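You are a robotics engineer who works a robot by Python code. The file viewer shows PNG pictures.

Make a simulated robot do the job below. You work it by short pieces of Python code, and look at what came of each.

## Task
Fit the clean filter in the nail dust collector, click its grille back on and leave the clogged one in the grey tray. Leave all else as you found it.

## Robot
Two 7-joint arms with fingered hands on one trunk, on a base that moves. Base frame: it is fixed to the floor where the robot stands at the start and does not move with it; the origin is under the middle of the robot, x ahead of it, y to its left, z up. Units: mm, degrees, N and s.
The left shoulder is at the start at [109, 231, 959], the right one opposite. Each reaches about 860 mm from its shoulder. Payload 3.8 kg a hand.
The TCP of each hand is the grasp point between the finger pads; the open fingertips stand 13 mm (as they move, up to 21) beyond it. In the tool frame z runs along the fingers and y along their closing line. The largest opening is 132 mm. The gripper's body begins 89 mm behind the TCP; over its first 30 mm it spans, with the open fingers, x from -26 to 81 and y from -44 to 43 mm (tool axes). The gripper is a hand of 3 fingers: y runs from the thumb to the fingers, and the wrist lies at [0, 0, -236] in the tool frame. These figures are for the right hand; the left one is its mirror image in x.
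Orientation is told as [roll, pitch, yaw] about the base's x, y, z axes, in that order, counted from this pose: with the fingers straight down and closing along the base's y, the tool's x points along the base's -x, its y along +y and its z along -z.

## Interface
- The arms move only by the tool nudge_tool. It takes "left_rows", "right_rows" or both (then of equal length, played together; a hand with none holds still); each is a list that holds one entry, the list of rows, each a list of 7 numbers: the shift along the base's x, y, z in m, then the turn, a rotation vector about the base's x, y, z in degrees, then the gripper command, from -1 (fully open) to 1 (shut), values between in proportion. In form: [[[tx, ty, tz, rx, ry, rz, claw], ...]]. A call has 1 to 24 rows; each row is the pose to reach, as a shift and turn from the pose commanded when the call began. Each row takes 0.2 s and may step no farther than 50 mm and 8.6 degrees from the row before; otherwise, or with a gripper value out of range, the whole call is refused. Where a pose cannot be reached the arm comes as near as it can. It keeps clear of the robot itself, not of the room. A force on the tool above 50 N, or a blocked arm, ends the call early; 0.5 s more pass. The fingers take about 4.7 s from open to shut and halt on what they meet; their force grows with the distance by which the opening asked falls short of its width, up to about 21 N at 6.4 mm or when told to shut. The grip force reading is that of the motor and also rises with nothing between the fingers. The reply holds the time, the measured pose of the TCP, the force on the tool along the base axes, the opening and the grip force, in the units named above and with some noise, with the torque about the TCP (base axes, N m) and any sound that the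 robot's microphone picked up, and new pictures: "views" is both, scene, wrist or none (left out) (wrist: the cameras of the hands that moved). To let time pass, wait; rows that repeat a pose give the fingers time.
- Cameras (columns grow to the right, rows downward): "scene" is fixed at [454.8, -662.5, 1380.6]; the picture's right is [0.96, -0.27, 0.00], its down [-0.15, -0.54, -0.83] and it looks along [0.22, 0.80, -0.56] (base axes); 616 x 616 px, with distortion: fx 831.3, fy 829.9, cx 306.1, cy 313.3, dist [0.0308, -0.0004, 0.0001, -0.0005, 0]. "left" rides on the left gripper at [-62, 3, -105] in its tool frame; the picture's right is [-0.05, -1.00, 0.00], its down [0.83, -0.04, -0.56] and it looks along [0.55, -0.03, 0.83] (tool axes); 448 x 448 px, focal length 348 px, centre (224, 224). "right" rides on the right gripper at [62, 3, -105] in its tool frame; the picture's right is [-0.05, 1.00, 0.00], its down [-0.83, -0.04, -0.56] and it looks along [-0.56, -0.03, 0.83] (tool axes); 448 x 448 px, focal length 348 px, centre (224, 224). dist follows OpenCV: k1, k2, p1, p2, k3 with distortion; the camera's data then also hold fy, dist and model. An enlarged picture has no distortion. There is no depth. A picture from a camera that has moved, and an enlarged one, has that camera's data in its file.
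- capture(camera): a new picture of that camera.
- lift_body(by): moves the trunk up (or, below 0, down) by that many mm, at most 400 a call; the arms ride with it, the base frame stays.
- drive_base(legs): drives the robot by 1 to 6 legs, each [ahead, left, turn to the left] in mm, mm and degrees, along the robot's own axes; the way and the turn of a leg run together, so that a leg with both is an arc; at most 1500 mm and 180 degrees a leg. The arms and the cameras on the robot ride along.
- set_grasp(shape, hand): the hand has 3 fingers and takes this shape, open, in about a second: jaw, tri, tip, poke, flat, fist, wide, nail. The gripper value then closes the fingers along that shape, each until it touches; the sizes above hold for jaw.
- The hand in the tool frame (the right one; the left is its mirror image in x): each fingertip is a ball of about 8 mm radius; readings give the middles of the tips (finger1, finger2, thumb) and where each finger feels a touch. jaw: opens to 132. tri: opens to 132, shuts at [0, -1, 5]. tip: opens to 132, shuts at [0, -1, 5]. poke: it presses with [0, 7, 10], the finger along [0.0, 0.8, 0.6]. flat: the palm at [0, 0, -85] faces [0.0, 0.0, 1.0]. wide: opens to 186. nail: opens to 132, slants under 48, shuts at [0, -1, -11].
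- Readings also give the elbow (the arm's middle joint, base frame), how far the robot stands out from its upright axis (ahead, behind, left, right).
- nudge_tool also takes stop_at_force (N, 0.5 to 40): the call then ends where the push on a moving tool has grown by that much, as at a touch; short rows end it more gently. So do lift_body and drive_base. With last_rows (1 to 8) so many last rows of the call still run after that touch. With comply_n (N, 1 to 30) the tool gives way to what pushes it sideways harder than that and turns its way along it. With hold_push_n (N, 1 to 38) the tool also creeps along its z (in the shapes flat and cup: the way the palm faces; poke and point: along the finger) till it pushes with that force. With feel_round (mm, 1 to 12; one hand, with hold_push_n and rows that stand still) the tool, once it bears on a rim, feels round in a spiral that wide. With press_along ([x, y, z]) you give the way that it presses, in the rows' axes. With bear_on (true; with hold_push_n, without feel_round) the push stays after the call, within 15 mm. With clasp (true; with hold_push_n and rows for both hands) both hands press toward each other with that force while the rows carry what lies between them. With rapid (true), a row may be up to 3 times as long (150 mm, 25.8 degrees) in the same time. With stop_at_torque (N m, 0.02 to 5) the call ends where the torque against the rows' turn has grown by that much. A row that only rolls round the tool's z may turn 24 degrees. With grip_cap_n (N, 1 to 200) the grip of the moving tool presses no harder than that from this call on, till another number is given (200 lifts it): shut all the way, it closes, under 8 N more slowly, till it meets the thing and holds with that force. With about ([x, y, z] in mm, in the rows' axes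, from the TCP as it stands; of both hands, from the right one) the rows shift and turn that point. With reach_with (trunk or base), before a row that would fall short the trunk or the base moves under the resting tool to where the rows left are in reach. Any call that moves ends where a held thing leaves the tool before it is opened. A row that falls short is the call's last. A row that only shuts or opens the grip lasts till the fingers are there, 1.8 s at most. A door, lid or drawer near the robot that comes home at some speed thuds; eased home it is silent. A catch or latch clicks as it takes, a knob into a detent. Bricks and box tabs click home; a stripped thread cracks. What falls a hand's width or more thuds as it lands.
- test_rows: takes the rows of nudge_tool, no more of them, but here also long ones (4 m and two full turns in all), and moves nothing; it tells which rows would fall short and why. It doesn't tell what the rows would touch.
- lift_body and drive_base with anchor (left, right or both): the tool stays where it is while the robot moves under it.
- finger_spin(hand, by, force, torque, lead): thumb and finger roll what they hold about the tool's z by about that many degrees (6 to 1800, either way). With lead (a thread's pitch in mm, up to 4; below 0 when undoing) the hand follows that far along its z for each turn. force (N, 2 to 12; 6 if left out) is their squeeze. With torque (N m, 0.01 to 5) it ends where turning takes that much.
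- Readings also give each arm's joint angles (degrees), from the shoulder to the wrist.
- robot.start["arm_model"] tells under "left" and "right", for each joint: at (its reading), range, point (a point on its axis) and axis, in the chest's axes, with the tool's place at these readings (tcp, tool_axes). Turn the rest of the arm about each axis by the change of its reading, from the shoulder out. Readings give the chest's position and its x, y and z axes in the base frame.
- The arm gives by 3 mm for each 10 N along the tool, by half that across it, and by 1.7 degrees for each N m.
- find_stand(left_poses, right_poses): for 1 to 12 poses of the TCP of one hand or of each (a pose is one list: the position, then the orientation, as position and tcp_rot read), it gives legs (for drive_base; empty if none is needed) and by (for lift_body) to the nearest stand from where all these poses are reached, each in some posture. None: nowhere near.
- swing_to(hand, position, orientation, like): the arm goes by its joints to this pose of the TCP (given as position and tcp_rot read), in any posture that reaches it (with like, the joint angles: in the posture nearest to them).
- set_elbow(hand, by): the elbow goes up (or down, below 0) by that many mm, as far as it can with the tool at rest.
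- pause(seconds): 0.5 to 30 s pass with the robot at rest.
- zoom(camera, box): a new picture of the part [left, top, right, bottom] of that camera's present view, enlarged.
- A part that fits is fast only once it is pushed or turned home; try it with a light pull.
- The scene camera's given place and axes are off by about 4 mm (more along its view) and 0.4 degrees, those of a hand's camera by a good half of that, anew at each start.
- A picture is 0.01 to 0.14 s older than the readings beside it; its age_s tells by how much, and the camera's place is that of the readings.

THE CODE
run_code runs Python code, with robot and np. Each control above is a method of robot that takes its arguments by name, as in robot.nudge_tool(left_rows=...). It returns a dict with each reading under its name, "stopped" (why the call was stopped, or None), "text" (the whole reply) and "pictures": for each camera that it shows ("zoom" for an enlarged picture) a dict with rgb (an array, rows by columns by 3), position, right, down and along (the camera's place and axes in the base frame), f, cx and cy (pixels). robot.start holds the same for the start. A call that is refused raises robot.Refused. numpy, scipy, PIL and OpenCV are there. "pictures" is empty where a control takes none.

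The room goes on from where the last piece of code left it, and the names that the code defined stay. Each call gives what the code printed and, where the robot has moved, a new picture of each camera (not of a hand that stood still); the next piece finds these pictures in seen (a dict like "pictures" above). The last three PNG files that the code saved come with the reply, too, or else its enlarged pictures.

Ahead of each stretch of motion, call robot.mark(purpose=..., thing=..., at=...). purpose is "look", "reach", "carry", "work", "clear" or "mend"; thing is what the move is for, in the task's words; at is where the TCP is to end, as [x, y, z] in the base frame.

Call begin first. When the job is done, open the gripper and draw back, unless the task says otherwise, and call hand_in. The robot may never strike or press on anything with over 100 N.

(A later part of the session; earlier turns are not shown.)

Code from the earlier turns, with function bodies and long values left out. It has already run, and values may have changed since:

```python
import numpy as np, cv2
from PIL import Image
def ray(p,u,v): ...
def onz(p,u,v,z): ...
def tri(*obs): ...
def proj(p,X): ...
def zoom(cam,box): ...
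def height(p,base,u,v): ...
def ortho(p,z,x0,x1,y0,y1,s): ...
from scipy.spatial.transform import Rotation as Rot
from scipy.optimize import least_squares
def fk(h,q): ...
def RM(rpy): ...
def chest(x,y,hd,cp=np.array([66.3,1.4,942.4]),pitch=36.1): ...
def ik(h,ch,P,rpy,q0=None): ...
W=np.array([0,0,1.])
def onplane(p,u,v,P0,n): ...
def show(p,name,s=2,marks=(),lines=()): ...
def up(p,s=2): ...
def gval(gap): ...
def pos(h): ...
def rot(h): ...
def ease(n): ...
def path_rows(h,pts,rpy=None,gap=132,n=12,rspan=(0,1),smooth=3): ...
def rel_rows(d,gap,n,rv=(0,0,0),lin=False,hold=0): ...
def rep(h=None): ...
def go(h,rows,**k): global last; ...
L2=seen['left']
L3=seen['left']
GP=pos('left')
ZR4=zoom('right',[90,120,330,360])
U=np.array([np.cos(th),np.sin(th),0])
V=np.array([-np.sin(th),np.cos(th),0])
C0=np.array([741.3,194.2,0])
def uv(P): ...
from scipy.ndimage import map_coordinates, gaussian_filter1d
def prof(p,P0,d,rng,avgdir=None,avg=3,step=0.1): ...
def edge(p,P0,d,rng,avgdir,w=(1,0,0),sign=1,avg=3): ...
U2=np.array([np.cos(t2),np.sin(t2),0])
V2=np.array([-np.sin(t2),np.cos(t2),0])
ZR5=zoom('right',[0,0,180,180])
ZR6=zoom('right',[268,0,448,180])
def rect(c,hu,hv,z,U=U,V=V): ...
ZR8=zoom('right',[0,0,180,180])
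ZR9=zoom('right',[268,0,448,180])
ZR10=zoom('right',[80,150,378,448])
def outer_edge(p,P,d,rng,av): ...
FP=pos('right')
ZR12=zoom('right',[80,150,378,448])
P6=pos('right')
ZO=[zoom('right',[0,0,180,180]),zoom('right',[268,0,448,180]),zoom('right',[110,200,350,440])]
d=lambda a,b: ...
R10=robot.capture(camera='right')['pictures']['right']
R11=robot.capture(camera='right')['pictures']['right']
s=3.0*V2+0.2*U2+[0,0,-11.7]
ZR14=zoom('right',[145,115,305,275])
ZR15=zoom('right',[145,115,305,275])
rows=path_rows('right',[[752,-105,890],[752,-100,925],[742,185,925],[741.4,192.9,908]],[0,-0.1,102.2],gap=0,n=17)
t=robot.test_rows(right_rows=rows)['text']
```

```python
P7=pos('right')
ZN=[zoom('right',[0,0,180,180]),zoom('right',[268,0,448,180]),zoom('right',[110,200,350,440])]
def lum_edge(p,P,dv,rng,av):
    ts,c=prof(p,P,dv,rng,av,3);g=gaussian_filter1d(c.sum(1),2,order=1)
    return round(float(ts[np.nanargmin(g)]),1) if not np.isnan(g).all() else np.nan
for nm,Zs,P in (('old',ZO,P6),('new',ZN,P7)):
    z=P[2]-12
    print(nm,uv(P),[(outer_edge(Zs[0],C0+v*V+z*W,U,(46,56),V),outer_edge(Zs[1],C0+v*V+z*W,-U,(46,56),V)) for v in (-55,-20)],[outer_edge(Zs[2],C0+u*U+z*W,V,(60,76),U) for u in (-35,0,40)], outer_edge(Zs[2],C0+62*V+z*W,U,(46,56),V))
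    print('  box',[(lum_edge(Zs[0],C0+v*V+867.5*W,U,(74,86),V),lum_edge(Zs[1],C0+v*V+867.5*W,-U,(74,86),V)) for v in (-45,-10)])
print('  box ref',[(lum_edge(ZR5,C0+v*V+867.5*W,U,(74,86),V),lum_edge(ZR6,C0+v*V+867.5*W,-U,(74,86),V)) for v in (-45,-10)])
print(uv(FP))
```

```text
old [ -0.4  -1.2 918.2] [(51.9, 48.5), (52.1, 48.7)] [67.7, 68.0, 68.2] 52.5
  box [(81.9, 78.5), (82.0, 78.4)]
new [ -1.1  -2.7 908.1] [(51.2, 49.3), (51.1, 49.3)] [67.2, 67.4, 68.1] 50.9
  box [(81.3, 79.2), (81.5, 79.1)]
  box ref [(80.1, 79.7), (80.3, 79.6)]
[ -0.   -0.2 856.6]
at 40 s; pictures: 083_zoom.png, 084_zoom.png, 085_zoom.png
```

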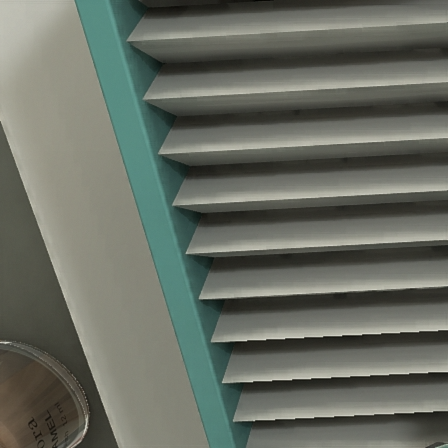

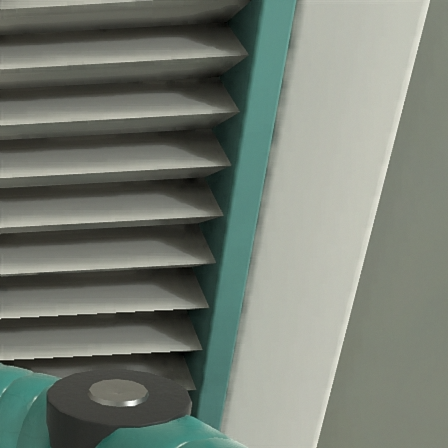

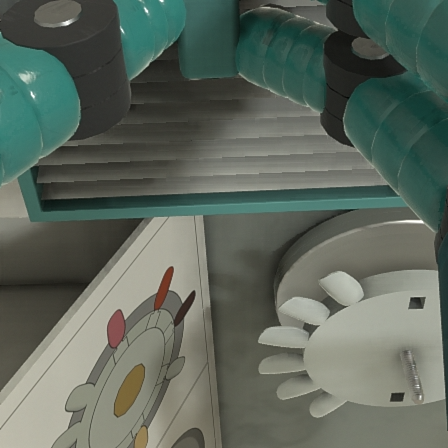

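```python
s=1.2*V+0.2*U
rows=[[[s[0]/1000,s[1]/1000,-dz/1000,0,0,-0.35,1.0] for dz in (4,9,14,19,24,29,34,39,44,48,51,53,54.5)]]
robot.mark(purpose='carry',thing='clean filter',at=list(pos('right')+s+[0,0,-51.5]))
go('right',rows,stop_at_force=3.5)
```

```text
time_s: 42.2
right_position: [741.3, 193.9, 888.2]
right_tcp_rot: [-0.1, -0.3, 102.0]
right_ft_force: [0.5, 0.8, 1.4]
right_wrist_torque: [0.08, 0.05, -0.02]
right_finger_gap: 8.5
right_grasp_force: 21.3
right_shape: jaw
right_fingertips: [[12.3, 10.3, 5.2], [-12.0, 10.6, 3.7], [0.5, -12.5, 3.7]]
right_touch: [[11.3, 5.6, 4.4], [-13.2, 7.3, 6.2], [0.3, -7.0, 4.1]]
right_joint angles: [148.3, 28.5, -79.4, 72.4, 111.9, -96.7, -104.3]
right_elbow: [698.4, -97.9, 1082.1]
right joints allow a turn about the tool's z of: [290.0, -70.0]
chest position: [333.9, 18.4, 942.5]
stopped in row 6 (right hand): the force on the tool changed by as much as was asked; the commanded pose now lies on the row's line, as far along as the tool got
stopped stopped in row 6 (right hand): the force on the tool changed by as much as was asked; the commanded pose now lies on the row's line, as far along as the tool got
at 42 s; pictures: scene, right
```

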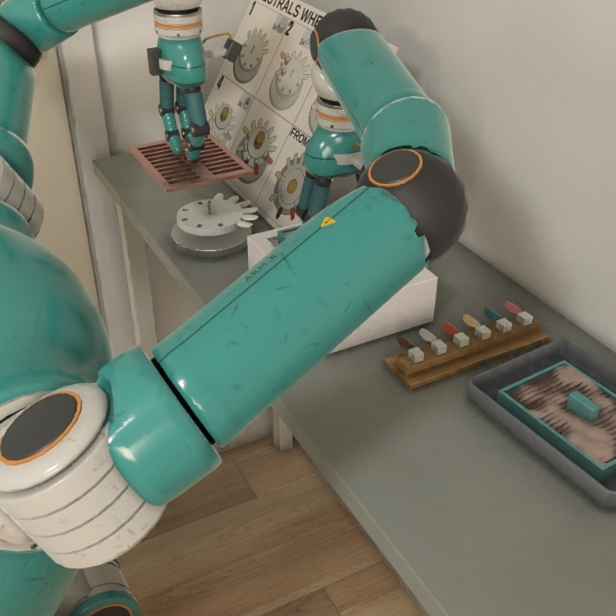

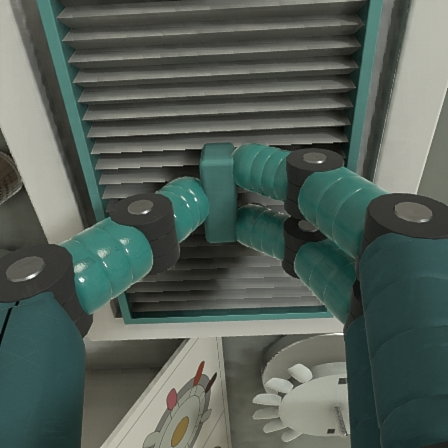

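```python
P8=pos('right');Ro8=rot('right')
ZM=[zoom('right',[0,0,180,180]),zoom('right',[268,0,448,180]),zoom('right',[110,200,350,440])]
def edge_pts(Zs,z):
    E=[]
    for v in (-55,-45,-35,-25,-15):
        b=C0+v*V+z*W
        for Zp,sg in ((Zs[0],1),(Zs[1],-1)):
            e=outer_edge(Zp,b,sg*U,(46,57),V)
            if np.isfinite(e):E.append((Zp,b+sg*e*U,0,sg))
    for u in (-35,-20,0,20,40):
        b=C0+u*U+z*W;e=outer_edge(Zs[2],b,V,(62,78),U);E.append((Zs[2],b+e*V,1,1))
    return E
def fit_filter(E,x0):
    def f(x):
        R=Rot.from_euler('xyz',[x[3],x[4],x[5]],degrees=True).as_matrix();out=[]
        for p,X,ax,sg in E:
            o=R.T@(p['position']-x[:3]);dd=R.T@(X-p['position']);Y=o-dd*o[2]/dd[2]
            out.append(Y[ax]*sg-(50.1,70.1)[ax])
        return np.array(out)
    s=least_squares(f,x0,loss='soft_l1',f_scale=0.2);return s.x,np.abs(s.fun).max()
for nm,Zs,P in (('old',ZO,P6),('new',ZN,P7),('now',ZM,P8)):
    x,e=fit_filter(edge_pts(Zs,P[2]-12),np.r_[P-[0,0,12],0,0,12.3]);print(nm,uv(P),uv(x[:3]),np.round(x[3:],2).tolist(),e)
show(ZM[2],'a.png');show(seen['right'],'b.png')
```

```text
old [ -0.4  -1.2 918.2] [  1.6  -4.  907.1] [0.57, -0.23, 12.26] 0.33069406623700104
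new [ -1.1  -2.7 908.1] [  0.7  -2.5 896.2] [-0.18, -0.49, 12.38] 0.19176772832337008
now [ -0.1  -0.3 888.2] [  1.4  -0.7 878.1] [3.22, -0.1, 11.82] 0.08471110569212215
at 42 s; pictures: a.png, b.png
```

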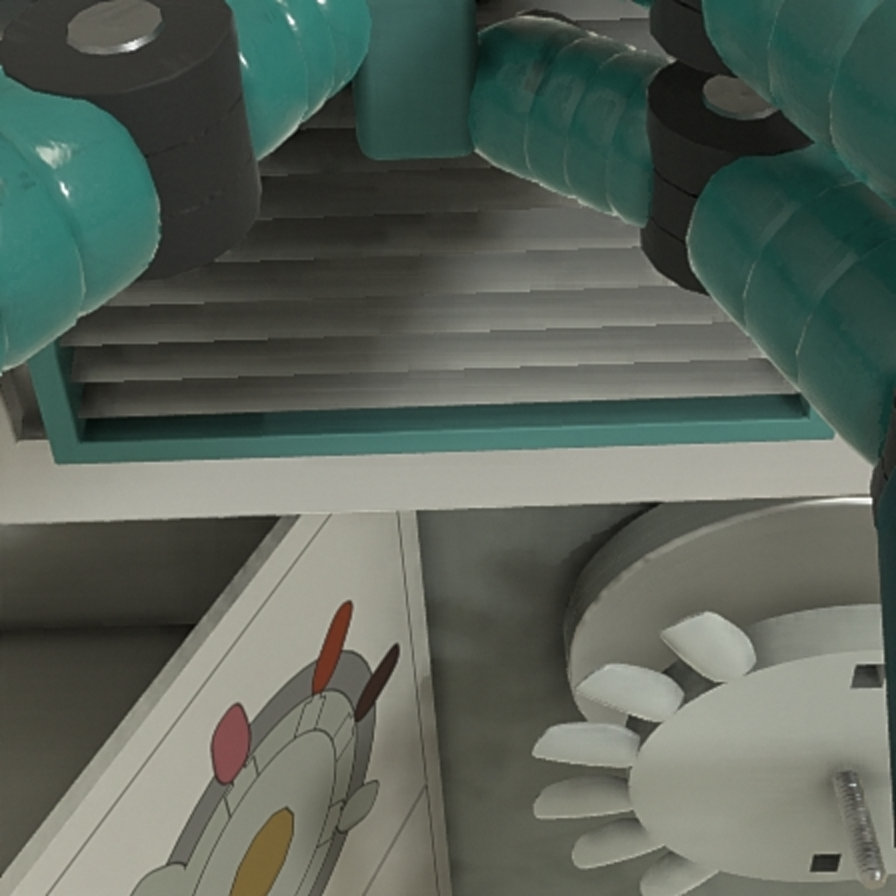

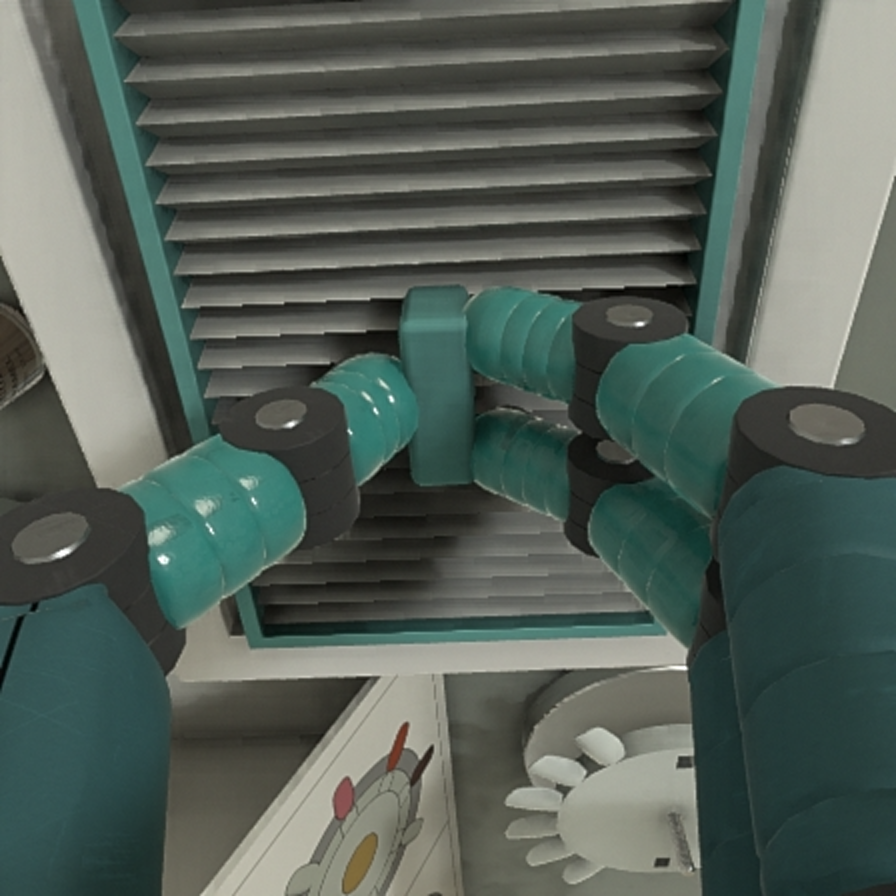

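```python
s=-1.9*V-0.2*U+[0,0,2.0]
robot.mark(purpose='mend',thing='clean filter',at=list(pos('right')+s))
go('right',rel_rows(s,0,3,rv=-2.7*U+0.4*W))
def meas_filter():
    P=pos('right');Zs=[zoom('right',[0,0,180,180]),zoom('right',[268,0,448,180]),zoom('right',[110,200,350,440])]
    x,e=fit_filter(edge_pts(Zs,P[2]-12),np.r_[P-[0,0,12],0,0,12.3]);print(uv(P),uv(x[:3]),np.round(x[3:],2).tolist(),e)
    print('  box',[(lum_edge(Zs[0],C0+v*V+867.5*W,U,(74,86),V),lum_edge(Zs[1],C0+v*V+867.5*W,-U,(74,86),V)) for v in (-10,0)],[lum_edge(Zs[2],C0+u*U+867.8*W,V,(92,102),U) for u in (-10,30,50)])
    return Zs
Zs=meas_filter();print('ref',[lum_edge(ZR10,C0+u*U+867.8*W,V,(92,102),U) for u in (-10,30,50)]);show(Zs[2],'a.png')
```

```text
time_s: 43.1
right_position: [740.5, 191.3, 891.0]
right_tcp_rot: [0.3, 2.4, 102.4]
right_ft_force: [0.4, 0.9, -0.5]
right_wrist_torque: [0.03, 0.02, -0.04]
right_finger_gap: 8.4
right_grasp_force: 21.0
right_shape: jaw
right_fingertips: [[12.3, 10.3, 5.2], [-12.6, 11.1, 5.1], [0.5, -12.5, 3.7]]
right_touch: [[12.1, 6.4, 5.1], [-10.9, 6.0, 5.1], [-0.3, -6.4, 4.1]]
right_joint angles: [149.1, 26.7, -80.0, 70.1, 111.9, -99.1, -105.4]
right_elbow: [696.3, -89.5, 1080.5]
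right joints allow a turn about the tool's z of: [290.0, -70.0]
chest position: [334.0, 18.5, 942.4]
stopped None

[ -1.4  -2.7 891. ] [  0.6  -2.5 878.8] [-0.87, 0.07, 12.07] 0.12586737530361347
  box [(81.1, 79.2), (nan, 79.1)] [98.2, 97.9, 97.8]
ref [96.5, 96.2, 96.1]
at 43 s; pictures: scene, a.png
```

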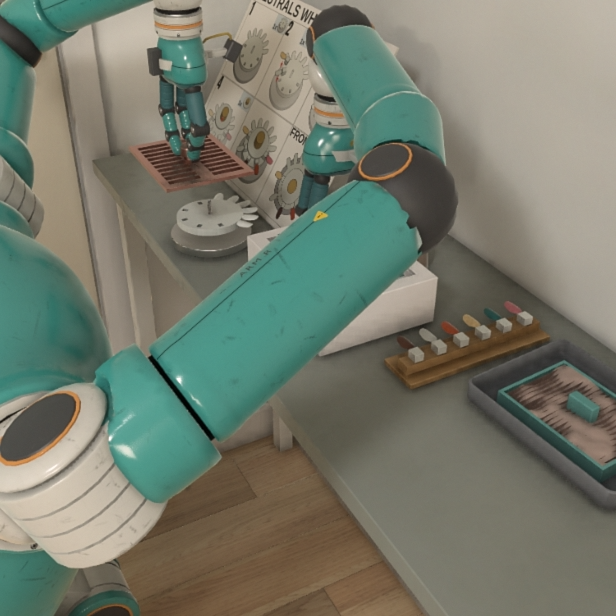

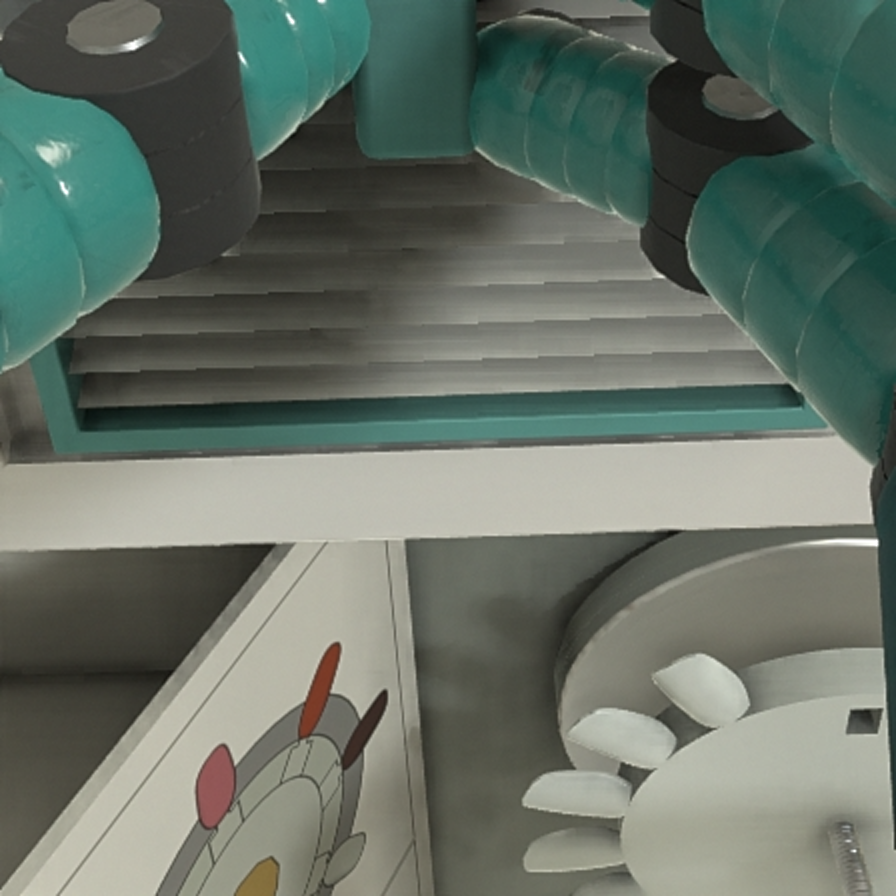

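```python
def box_pts(Zs,z=867.6):
    E=[]
    for v in (-40,-30,-20,-10,-2):
        b=C0+v*V+z*W
        for Zp,sg in ((Zs[0],1),(Zs[1],-1)):
            e=lum_edge(Zp,b,sg*U,(75,85),V)
            u=proj(Zp,b+sg*83*U)
            if np.isfinite(e) and 0<u[0]<447 and 0<u[1]<447:E.append((Zp,b+sg*e*U,0,sg))
    for u in (-20,0,20,40,60):
        b=C0+u*U+z*W;e=lum_edge(Zs[2],b,V,(93,102),U)
        if np.isfinite(e):E.append((Zs[2],b+e*V,1,1))
    return E
for nm,Zz in (('ref hi',[ZR5,ZR6,ZR4]),('ref lo',[ZR8,ZR9,ZR10]),('contact',ZM),('now',Zs)):
    print(nm,[np.round(uv(e[1])[:2],1).tolist() for e in box_pts(Zz)])
print('grasp',[lum_edge(ZR12,C0+u*U+867.6*W,V,(92,102),U) for u in (-20,30,50)])
```

```text
ref hi [[80.1, -40.0], [-79.7, -40.0], [80.2, -30.0], [-79.6, -30.0], [80.2, -20.0], [-79.6, -20.0], [80.3, -10.0], [-79.5, -10.0], [80.3, -2.0], [-79.5, -2.0], [-20.0, 97.6], [-0.0, 97.6], [20.0, 97.5], [40.0, 97.3], [60.0, 97.2]]
ref lo [[-20.0, 96.9], [0.0, 96.7], [20.0, 96.7], [40.0, 96.5], [60.0, 96.3]]
contact [[81.4, -20.0], [81.7, -10.0], [-79.3, -10.0], [-79.2, -2.0], [-20.0, 99.1], [0.0, 99.1], [20.0, 99.2], [40.0, 99.1], [60.0, 99.0]]
now [[81.0, -20.0], [-79.1, -20.0], [81.0, -10.0], [-79.1, -10.0], [-79.1, -2.0], [-20.0, 98.5], [0.0, 98.4], [20.0, 98.4], [40.0, 98.1], [60.0, 98.0]]
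grasp [96.2, 95.8, 95.6]
at 43 s; pictures: none, as the robot has not moved
```

```python
s=-0.6*V
rv=0.6*U+0.05*W
rows=[[[s[0]/1000,s[1]/1000,-dz/1000,*map(float,rv),1.0] for dz in (2,5,9,14,19,24,29,32,34.5,36.5,38)]]
robot.mark(purpose='carry',thing='clean filter',at=list(pos('right')+s+[0,0,-35]))
go('right',rows,stop_at_force=3.5)
```

```text
time_s: 45.8
right_position: [740.5, 191.7, 855.8]
right_tcp_rot: [0.0, 1.9, 102.4]
right_ft_force: [-0.2, 0.2, 1.2]
right_wrist_torque: [0.03, 0.04, -0.01]
right_finger_gap: 8.4
right_grasp_force: 20.7
right_shape: jaw
right_fingertips: [[12.3, 10.3, 5.2], [-12.6, 11.1, 5.1], [0.5, -12.5, 3.7]]
right_touch: [[11.8, 6.4, 5.0], [-13.2, 6.5, 5.5], [0.8, -7.1, 3.8]]
right_joint angles: [145.6, 27.5, -80.4, 74.4, 109.3, -95.8, -103.3]
right_elbow: [708.9, -97.0, 1060.6]
right joints allow a turn about the tool's z of: [290.0, -70.0]
chest position: [333.9, 18.4, 942.4]
stopped in row 11 (right hand): the force on the tool changed by as much as was asked; the commanded pose now lies on the row's line, as far along as the tool got
stopped stopped in row 11 (right hand): the force on the tool changed by as much as was asked; the commanded pose now lies on the row's line, as far along as the tool got
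at 46 s; pictures: scene, right
```

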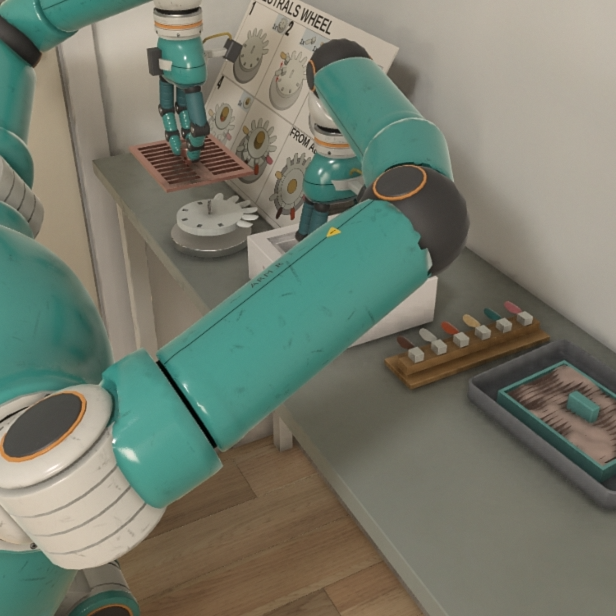

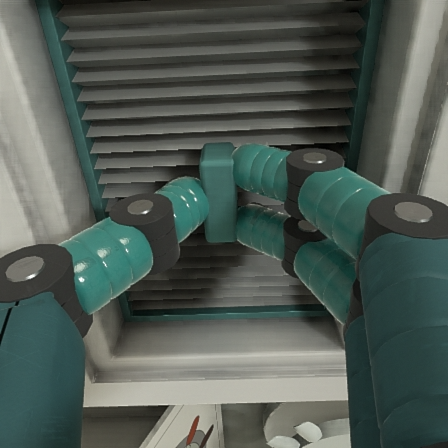

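```python
robot.mark(purpose='clear',thing='clean filter',at=list(pos('right')))
go('right',[[[0,0,0,0,0,0,gval(24)]]])
rr=path_rows('right',[[741,192,940],[770,-150,940]],[0,0,102.3],gap=24,n=13)
for i in range(7,13): rr[0][i][6]=-1.0
rr[0]+=[rr[0][-1]]*4
lr=path_rows('left',[[741.5,193.5,945],[741.5,193.5,898]],[0,0.2,12.5],gap=0,n=13)
lr[0]=[[0,0,0,0,0,0,1.0]]*4+lr[0]
t=robot.test_rows(left_rows=lr,right_rows=rr)['text'];print(t)
if t.startswith('every row'):
    robot.mark(purpose='carry',thing='grille',at=[741.5,193.5,898])
    last=robot.nudge_tool(left_rows=lr,right_rows=rr);rep()
    Z11=zoom('scene',[235,190,450,370]);Image.fromarray(Z11['rgb']).save('a.png')
```

```text
time_s: 47.3
right_position: [740.4, 191.7, 856.2]
right_tcp_rot: [0.0, 2.0, 102.5]
right_ft_force: [0.4, -0.1, 0.6]
right_mean force: [-0.13, 0.02, 0.94]
right_wrist_torque: [0.04, 0.04, -0.01]
right_finger_gap: 23.9
right_grasp_force: 0.0
right_shape: jaw
right_fingertips: [[11.9, 16.9, 4.2], [-12.7, 19.1, 5.3], [-0.4, -18.8, 3.6]]
right_joint angles: [145.6, 27.4, -80.4, 74.3, 109.3, -95.8, -103.4]
right_elbow: [707.7, -95.2, 1057.4]
right joints allow a turn about the tool's z of: [290.0, -70.0]
chest position: [333.9, 18.4, 942.5]
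stopped None

every row is in reach
left fingertips at the last pose, as now bent (base frame): [[751.0, 204.0, 894.0], [727.0, 200.0, 894.0], [745.0, 175.0, 894.0]]
right fingertips at the last pose, as now bent (base frame): [[756.0, -166.0, 936.0], [749.0, -143.0, 935.0], [789.0, -147.0, 937.0]]
time_s: 51.1
left_position: [741.7, 192.4, 897.0]
left_tcp_rot: [0.1, 0.1, 12.5]
left_ft_force: [-0.2, 0.3, -0.5]
left_wrist_torque: [-0.05, -0.01, -0.02]
left_finger_gap: 13.2
left_grasp_force: 20.7
left_shape: jaw
left_fingertips: [[-11.8, 8.7, 4.2], [11.4, 9.9, 4.6], [0.5, -18.6, 4.4]]
left_touch: [[-9.1, 4.9, 4.9], [7.9, 6.1, 5.2], [0.9, -11.8, 4.2]]
left_joint angles: [147.1, 62.1, -82.6, 99.5, -64.6, 96.5, -17.2]
left_elbow: [573.8, 435.2, 1087.4]
right_position: [769.5, -152.8, 939.1]
right_tcp_rot: [0.2, 0.0, 102.1]
right_ft_force: [0.2, 0.4, 0.0]
right_wrist_torque: [0.01, 0.0, 0.01]
right_finger_gap: 131.7
right_grasp_force: 0.1
right_shape: jaw
right_fingertips: [[11.4, 73.9, 4.6], [-11.9, 74.0, 4.9], [0.0, -75.3, 5.5]]
right_joint angles: [141.3, 84.3, -70.0, 106.6, 116.8, -109.5, -122.6]
right_elbow: [647.8, -400.8, 1065.7]
left joints allow a turn about the tool's z of: [160.0, -200.0]
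right joints allow a turn about the tool's z of: [300.0, -50.0]
chest position: [333.9, 18.4, 942.6]
stopped None
at 51 s; pictures: scene, right, left, a.png
```

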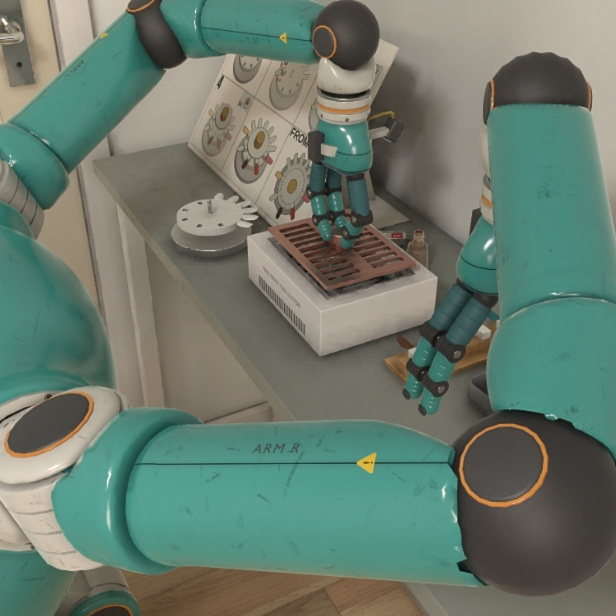

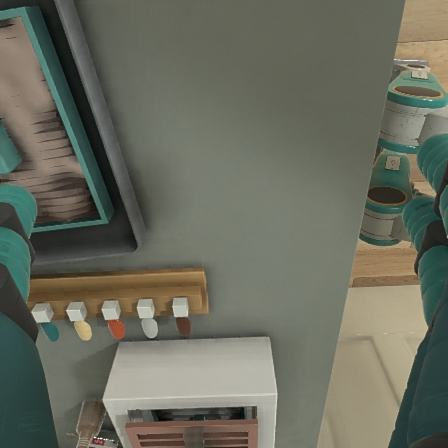

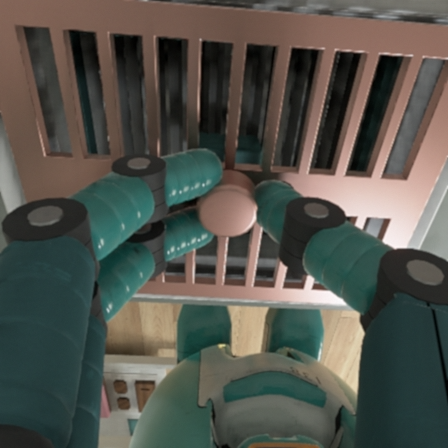

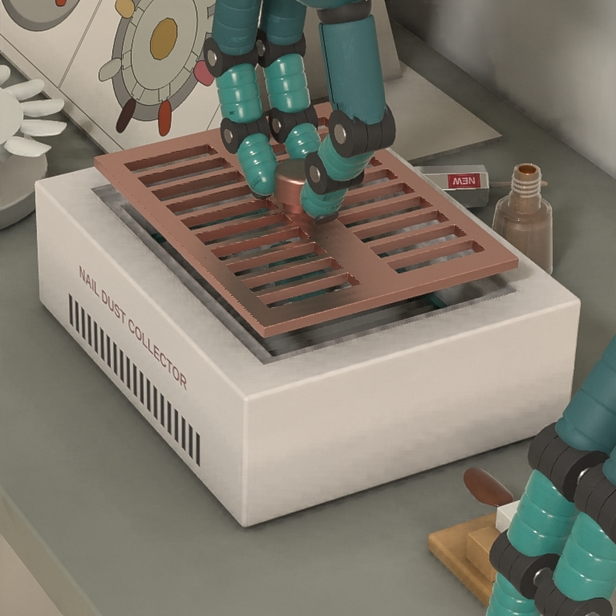

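```python
L5=seen['left'];P9=pos('left');Ro9=rot('left')
Za=zoom('scene',[305,275,365,335]);Zb=zoom('scene',[385,255,445,315]);Zc=zoom('scene',[245,220,305,280])
Image.fromarray(np.hstack([Zc['rgb'],Za['rgb'],Zb['rgb']])).save('a.png')
ZR16=zoom('right',[100,268,280,448]);show(ZR16,'b.png')
Image.fromarray(np.hstack([up(L3)['rgb'],up(L5)['rgb']])).save('c.png')
```

```text
at 51 s; pictures: a.png, b.png, c.png
```

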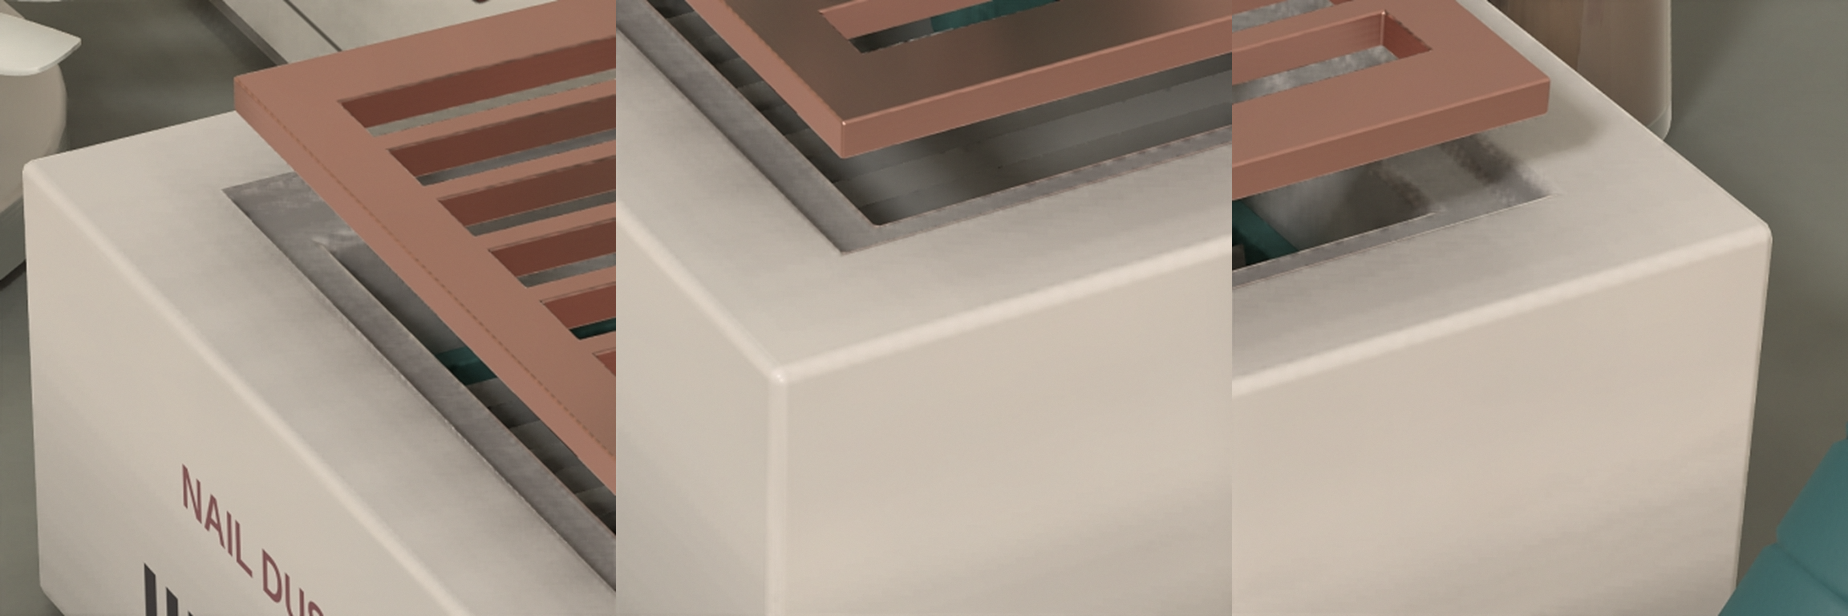

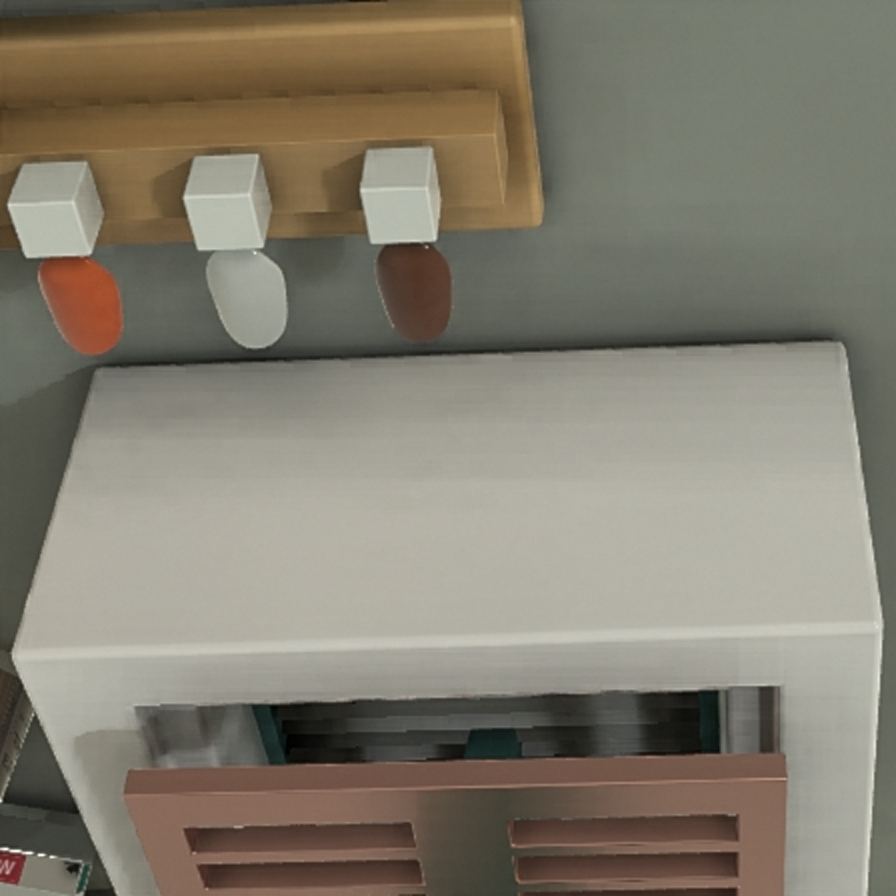

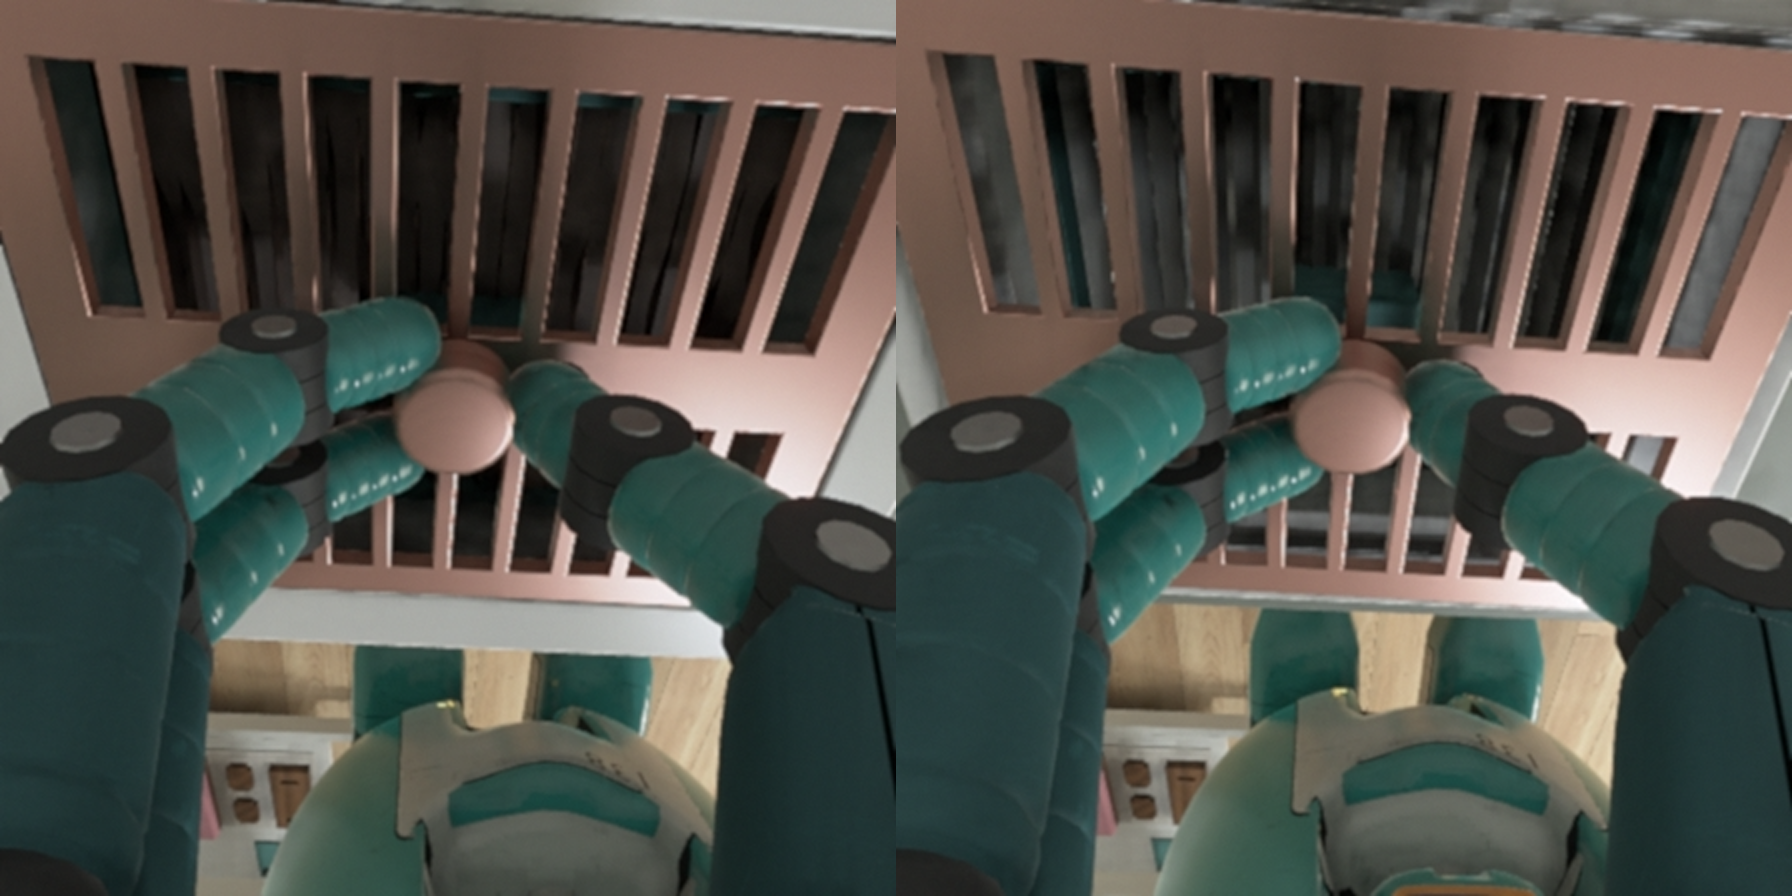

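```python
np.set_printoptions(precision=2,suppress=True)
a3=up(L3);a5=up(L5)
p3=[(27,56),(90,318),(763,353),(817,356),(785,433),(845,108),(447,569),(611,575),(397,79),(214,66),(666,96)]
g3=cv2.cvtColor(a3['rgb'],cv2.COLOR_RGB2GRAY)
p5=[(31,51),(90,315),(763,357),(816,361),(782,437),(845,115),(444,570),(606,577),(400,79),(217,64),(669,100)]
X3=np.array([onz(a3,*p,865.5) for p in p3]);c0=C0+865.5*W
def f(x):
    Y=Rot.from_rotvec(np.radians(x[3:])).apply(X3-c0)+c0+x[:3]
    return (np.array([proj(a5,y) for y in Y])-np.array(p5)).ravel()
s=least_squares(f,np.zeros(6));print('left',s.x,np.abs(s.fun).max(),s.x[:3]@U,s.x[:3]@V)
K16=up(ZR16)
for nm,(zs,pg,pr),(qg,qr) in [('near',(Za,(843-616,123),(841-616,254)),((787,779),(781,686))),('far',(Zb,(1550-1232,79),(1550-1232,196)),((124,795),(135,707)))]:
    g=tri((zs,*pg),(K16,*qg));r_=tri((zs,*pr),(K16,*qr));print(nm,uv(g[0]),uv(r_[0]),uv(g[0])-uv(r_[0]))
for dz in (16,16.7,17.4):
    print(dz,[(uv(onz(zs,*pg,862.5+dz))-uv(onz(zs,*pr,862.5)))[:2] for zs,pg,pr in [(Zc,(234,77),(222,189)),(Za,(227,123),(225,254)),(Zb,(318,79),(318,196))]],
      [(uv(onz(K16,*pg,867+dz))-uv(onz(K16,*pr,867)))[:2] for pg,pr in [((787,779),(781,686)),((124,795),(135,707))]])
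```

```text
left [-1.14  0.41 16.85 -0.09 -0.14 -0.77] 1.545564420369601 -1.028336389301538 0.6450703180369437
near [-63.03 -73.96 875.67] [-63.17 -73.77 858.11] [ 0.13 -0.2  17.56]
far [ 59.94 -74.91 874.93] [ 62.9  -72.29 856.76] [-2.96 -2.62 18.17]
16 [array([ 1.54, -1.21]), array([0.92, 1.67]), array([-1.23,  0.29])] [array([0.22, 1.9 ]), array([-1.61,  0.28])]
16.7 [array([ 0.99, -2.4 ]), array([0.38, 0.7 ]), array([-1.94, -0.67])] [array([0.28, 0.48]), array([-2.08, -1.13])]
17.4 [array([ 0.44, -3.59]), array([-0.17, -0.26]), array([-2.65, -1.63])] [array([ 0.33, -0.94]), array([-2.55, -2.55])]
at 51 s; pictures: none, as the robot has not moved
```

```python
ZL5=zoom('left',[0,100,112,212]);ZL6=zoom('left',[336,150,448,262])
gc=c0+s.x[:3];tg_=np.radians(12.3-0.77);Ug=np.array([np.cos(tg_),np.sin(tg_),0]);Vg=np.array([-np.sin(tg_),np.cos(tg_),0])
show(ZL5,'a.png');show(ZL6,'b.png')
print('seated grille edges',[uv(onz(a3,*p,865.5)) for p in [(2,240),(50,398),(895,320),(822,497)]])
show(L5,'c.png',lines=[rect(c0,61,81,865.5),rect(gc,60,80,gc[2],Ug,Vg),rect(c0,80,100,865.5)])
```

```text
seated grille edges [array([ 22.44,  77.95, 865.5 ]), array([ -8.88,  77.95, 865.5 ]), array([ 16.83, -81.26, 865.5 ]), array([-24.24, -82.55, 865.5 ])]
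at 51 s; pictures: a.png, b.png, c.png
```

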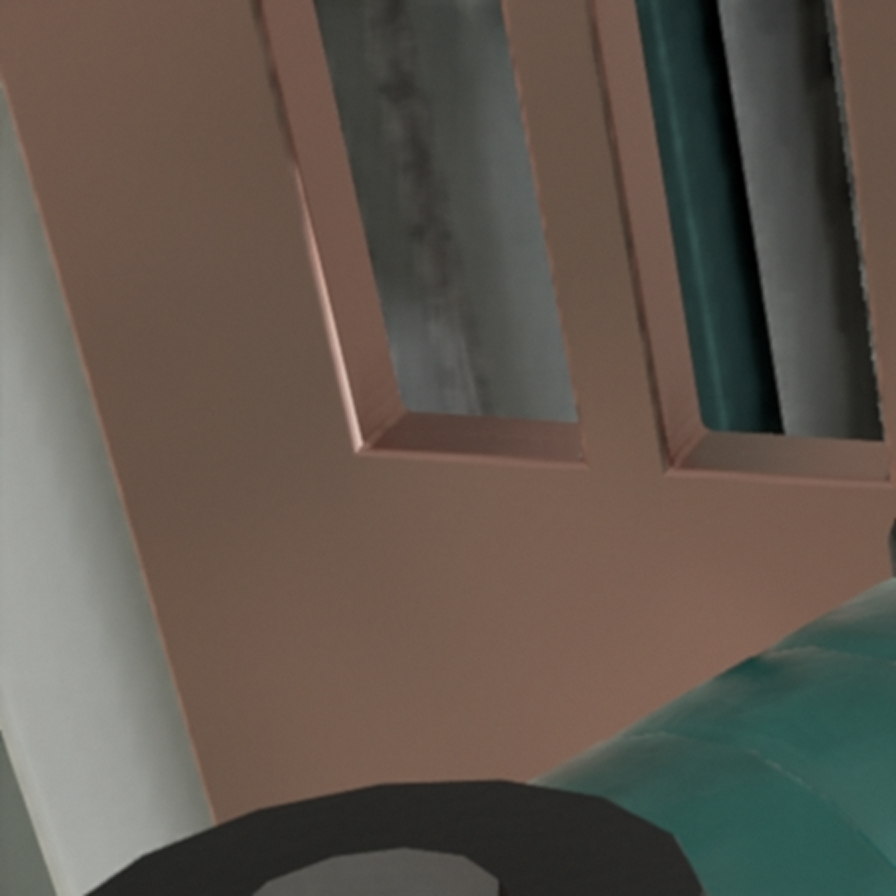

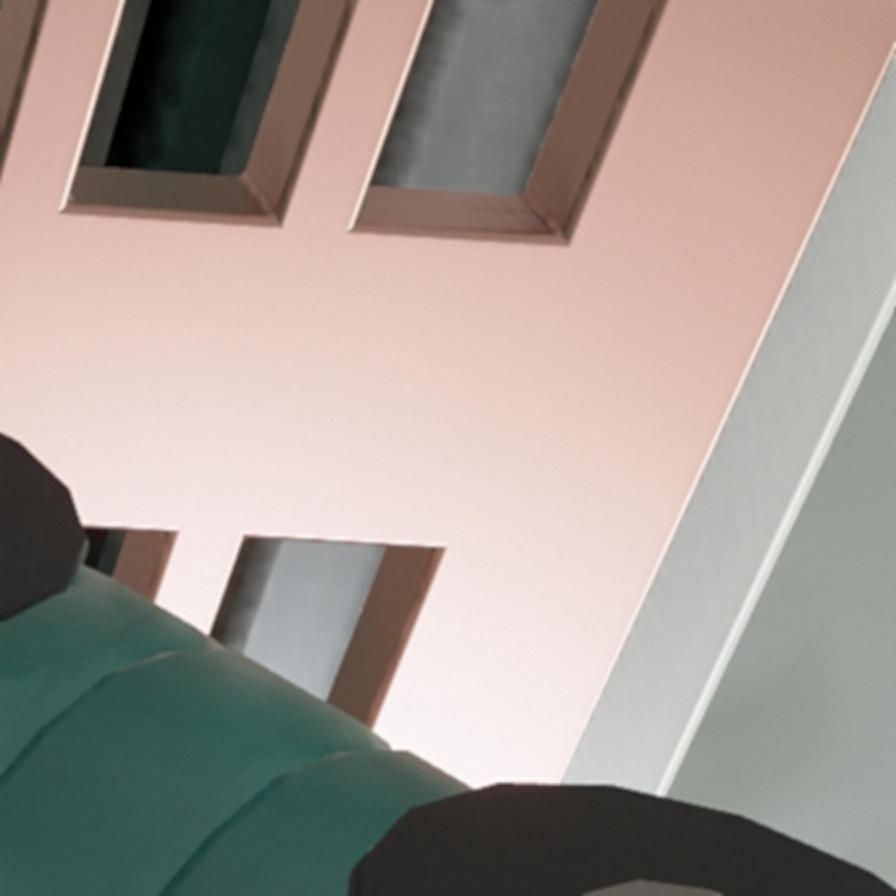

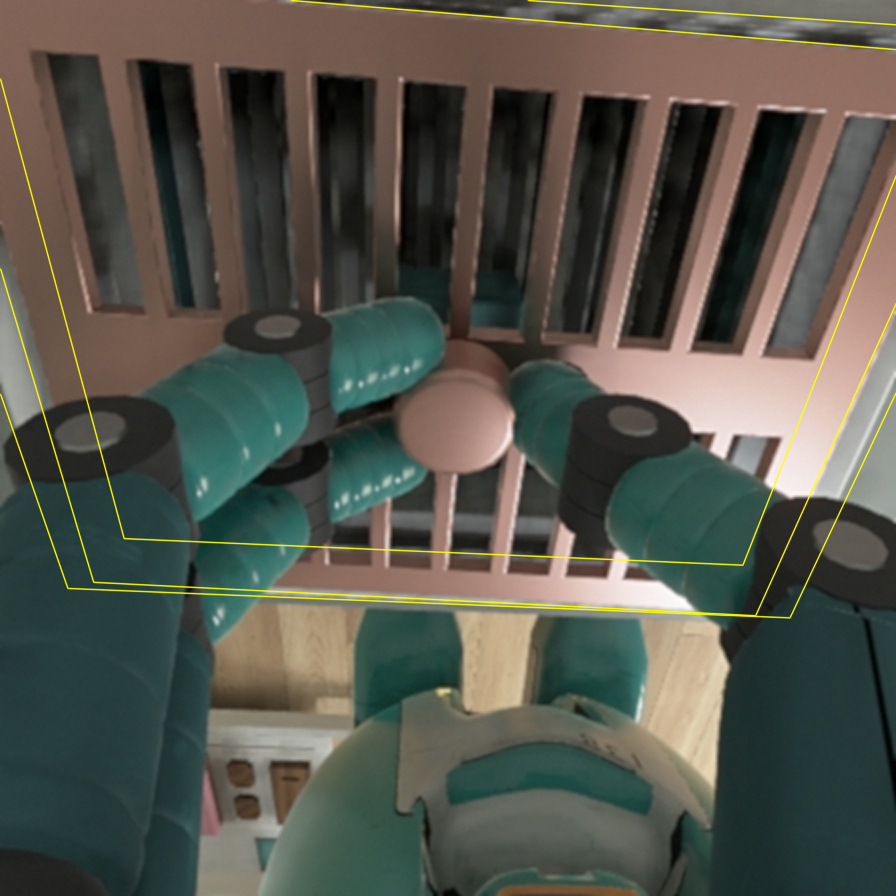

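```python
k5=up(ZL5);k6=up(ZL6)
for zb in (865.5,):
    zg=zb+16.8
    print('grille',[uv(onz(k5,*p,zg))[:2] for p in [(2,85),(213,820)]],[uv(onz(k6,*p,zg))[:2] for p in [(895,50),(562,782)]])
    print('box',[uv(onz(k5,*p,zb))[:2] for p in [(1,730),(56,894)]],[uv(onz(k6,*p,zb))[:2] for p in [(895,315),(668,795)]])
print('u grille',[uv(onz(a5,*p,882.3))[:2] for p in [(290,0),(890,48),(290,588),(690,608)]])
ZL7=zoom('left',[135,240,255,360]);show(ZL7,'a.png')
for p,nm in ((L3,'seated'),(L5,'now'),(L2,'L2')):
    zg=882.3 if nm=='now' else 865.5
    out=[]
    for v in (-30,0,25):
        ts,c=prof(p,C0+v*V+zg*W,-U,(55,66),V,3);red=(c[:,0]-c[:,1])/(c.sum(1)+1);eg=ts[np.nanargmin(gaussian_filter1d(red,3,order=1))]
        out.append((round(eg,1),lum_edge(p,C0+v*V+865.5*W,-U,(76,86),V)))
    print(nm,out)
```

```text
grille [array([24.78, 77.86]), array([-11.37,  78.3 ])] [array([ 17.17, -80.54]), array([-25.05, -79.95])]
box [array([-16.58,  99.08]), array([-27.31,  99.15])] [array([ -4.45, -98.77]), array([-38.  , -98.57])]
u grille [array([59.32, 26.54]), array([ 58.22, -62.32]), array([-59.4 ,  34.97]), array([-60.6 , -61.99])]
seated [(np.float64(59.4), 77.9), (np.float64(58.4), 77.9), (np.float64(58.2), 77.8)]
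now [(np.float64(65.4), 79.4), (np.float64(65.4), 79.4), (np.float64(59.1), 79.3)]
L2 [(np.float64(60.5), 79.2), (np.float64(59.8), 79.0), (np.float64(59.3), 79.2)]
at 51 s; pictures: a.png
```

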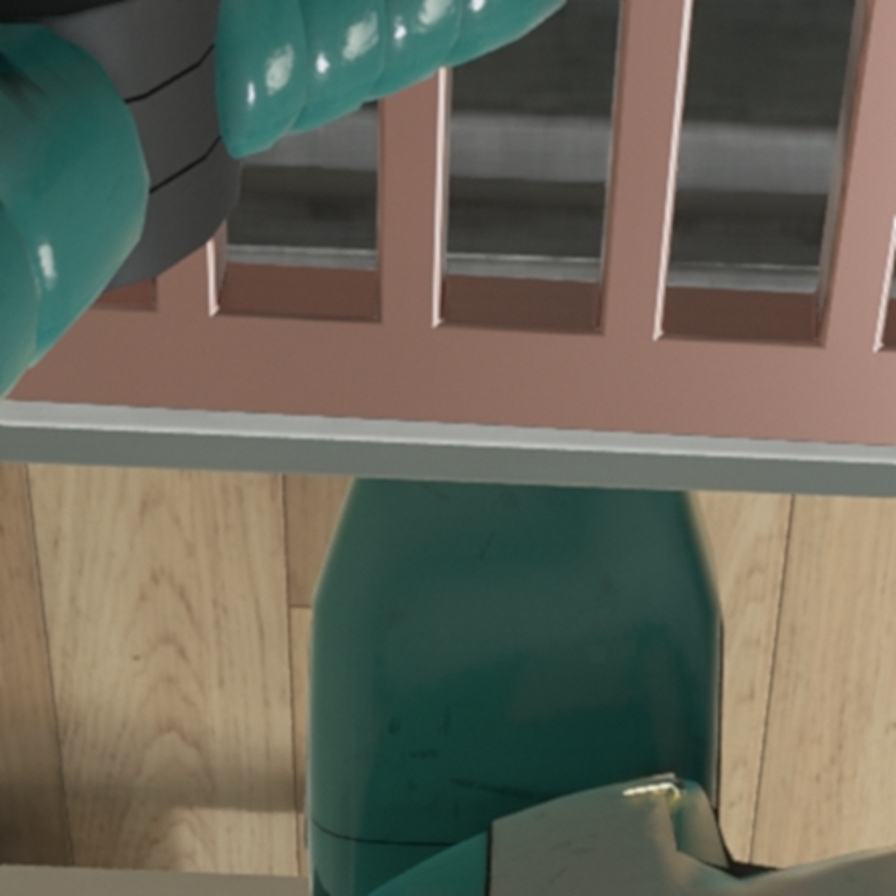

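```python
sft=1.3*V+0.3*U+[0,0,-8.5]
robot.mark(purpose='carry',thing='grille',at=list(pos('left')+sft))
go('left',rel_rows(sft,0,4,rv=[0.05,0.12,0.7]))
def meas_grille():
    dz=pos('left')[2]-GP[2];zg=865.5+dz
    a=zoom('left',[0,100,112,212]);b=zoom('left',[336,150,448,262]);c=zoom('left',[135,240,255,360])
    def red(p,P,dv,rng,av):
        ts,cc=prof(p,P,dv,rng,av,3);r=(cc[:,0]-cc[:,1])/(cc.sum(1)+1);return round(float(ts[np.nanargmin(gaussian_filter1d(r,3,order=1))]),1)
    print('dz',dz,'grille +v',[red(a,C0+u*U+zg*W,V,(75,83),U) for u in (15,-5)],'-v',[red(b,C0+u*U+zg*W,-V,(75,83),U) for u in (10,-5)],'-u',[red(c,C0+v*V+zg*W,-U,(56,62),V) for v in (25,-20)])
    print('box -v',[lum_edge(b,C0+u*U+865.5*W,-V,(95,103),U) for u in (-30,-40)],'-u',[lum_edge(c,C0+v*V+865.5*W,-U,(76,84),V) for v in (25,-20)])
    Za=zoom('scene',[305,275,365,335]);Zb=zoom('scene',[385,255,445,315]);Zc=zoom('scene',[245,220,305,280])
    Image.fromarray(np.hstack([Zc['rgb'],Za['rgb'],Zb['rgb']])).save('a.png')
meas_grille()
```

```text
time_s: 52.4
left_position: [741.4, 193.6, 889.4]
left_tcp_rot: [-0.1, 0.1, 13.0]
left_ft_force: [0.2, 0.1, -1.0]
left_wrist_torque: [0.01, -0.02, 0.04]
left_finger_gap: 13.2
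left_grasp_force: 21.1
left_shape: jaw
left_fingertips: [[-11.8, 8.7, 4.2], [11.4, 9.9, 4.6], [0.5, -18.6, 4.4]]
left_touch: [[-8.7, 5.6, 5.1], [7.8, 7.8, 5.3], [1.1, -12.5, 3.5]]
left_joint angles: [146.3, 62.3, -82.8, 100.4, -65.2, 95.6, -16.5]
left_elbow: [572.7, 435.9, 1086.0]
left joints allow a turn about the tool's z of: [160.0, -200.0]
chest position: [333.9, 18.4, 942.6]
stopped None

Traceback (most recent call last):
  File "code46", line 14, in <module>
    meas_grille()
    ~~~~~~~~~~~^^
  File "code46", line 10, in meas_grille
    print('dz',dz,'grille +v',[red(a,C0+u*U+zg*W,V,(75,83),U) for u in (15,-5)],'-v',[red(b,C0+u*U+zg*W,-V,(75,83),U) for u in (10,-5)],'-u',[red(c,C0+v*V+zg*W,-U,(56,62),V) for v in (25,-20)])
                                                                                                                                              ~~~^^^^^^^^^^^^^^^^^^^^^^^^^^^^
  File "code46", line 9, in red
    ts,cc=prof(p,P,dv,rng,av,3);r=(cc[:,0]-cc[:,1])/(cc.sum(1)+1);return round(float(ts[np.nanargmin(gaussian_filter1d(r,3,order=1))]),1)
                                                                                        ~~~~~~~~~~~~^^^^^^^^^^^^^^^^^^^^^^^^^^^^^^^^
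ValueError: All-NaN slice encountered
at 52 s; pictures: scene, left, 111_zoom.png, 112_zoom.png, 113_zoom.png
```

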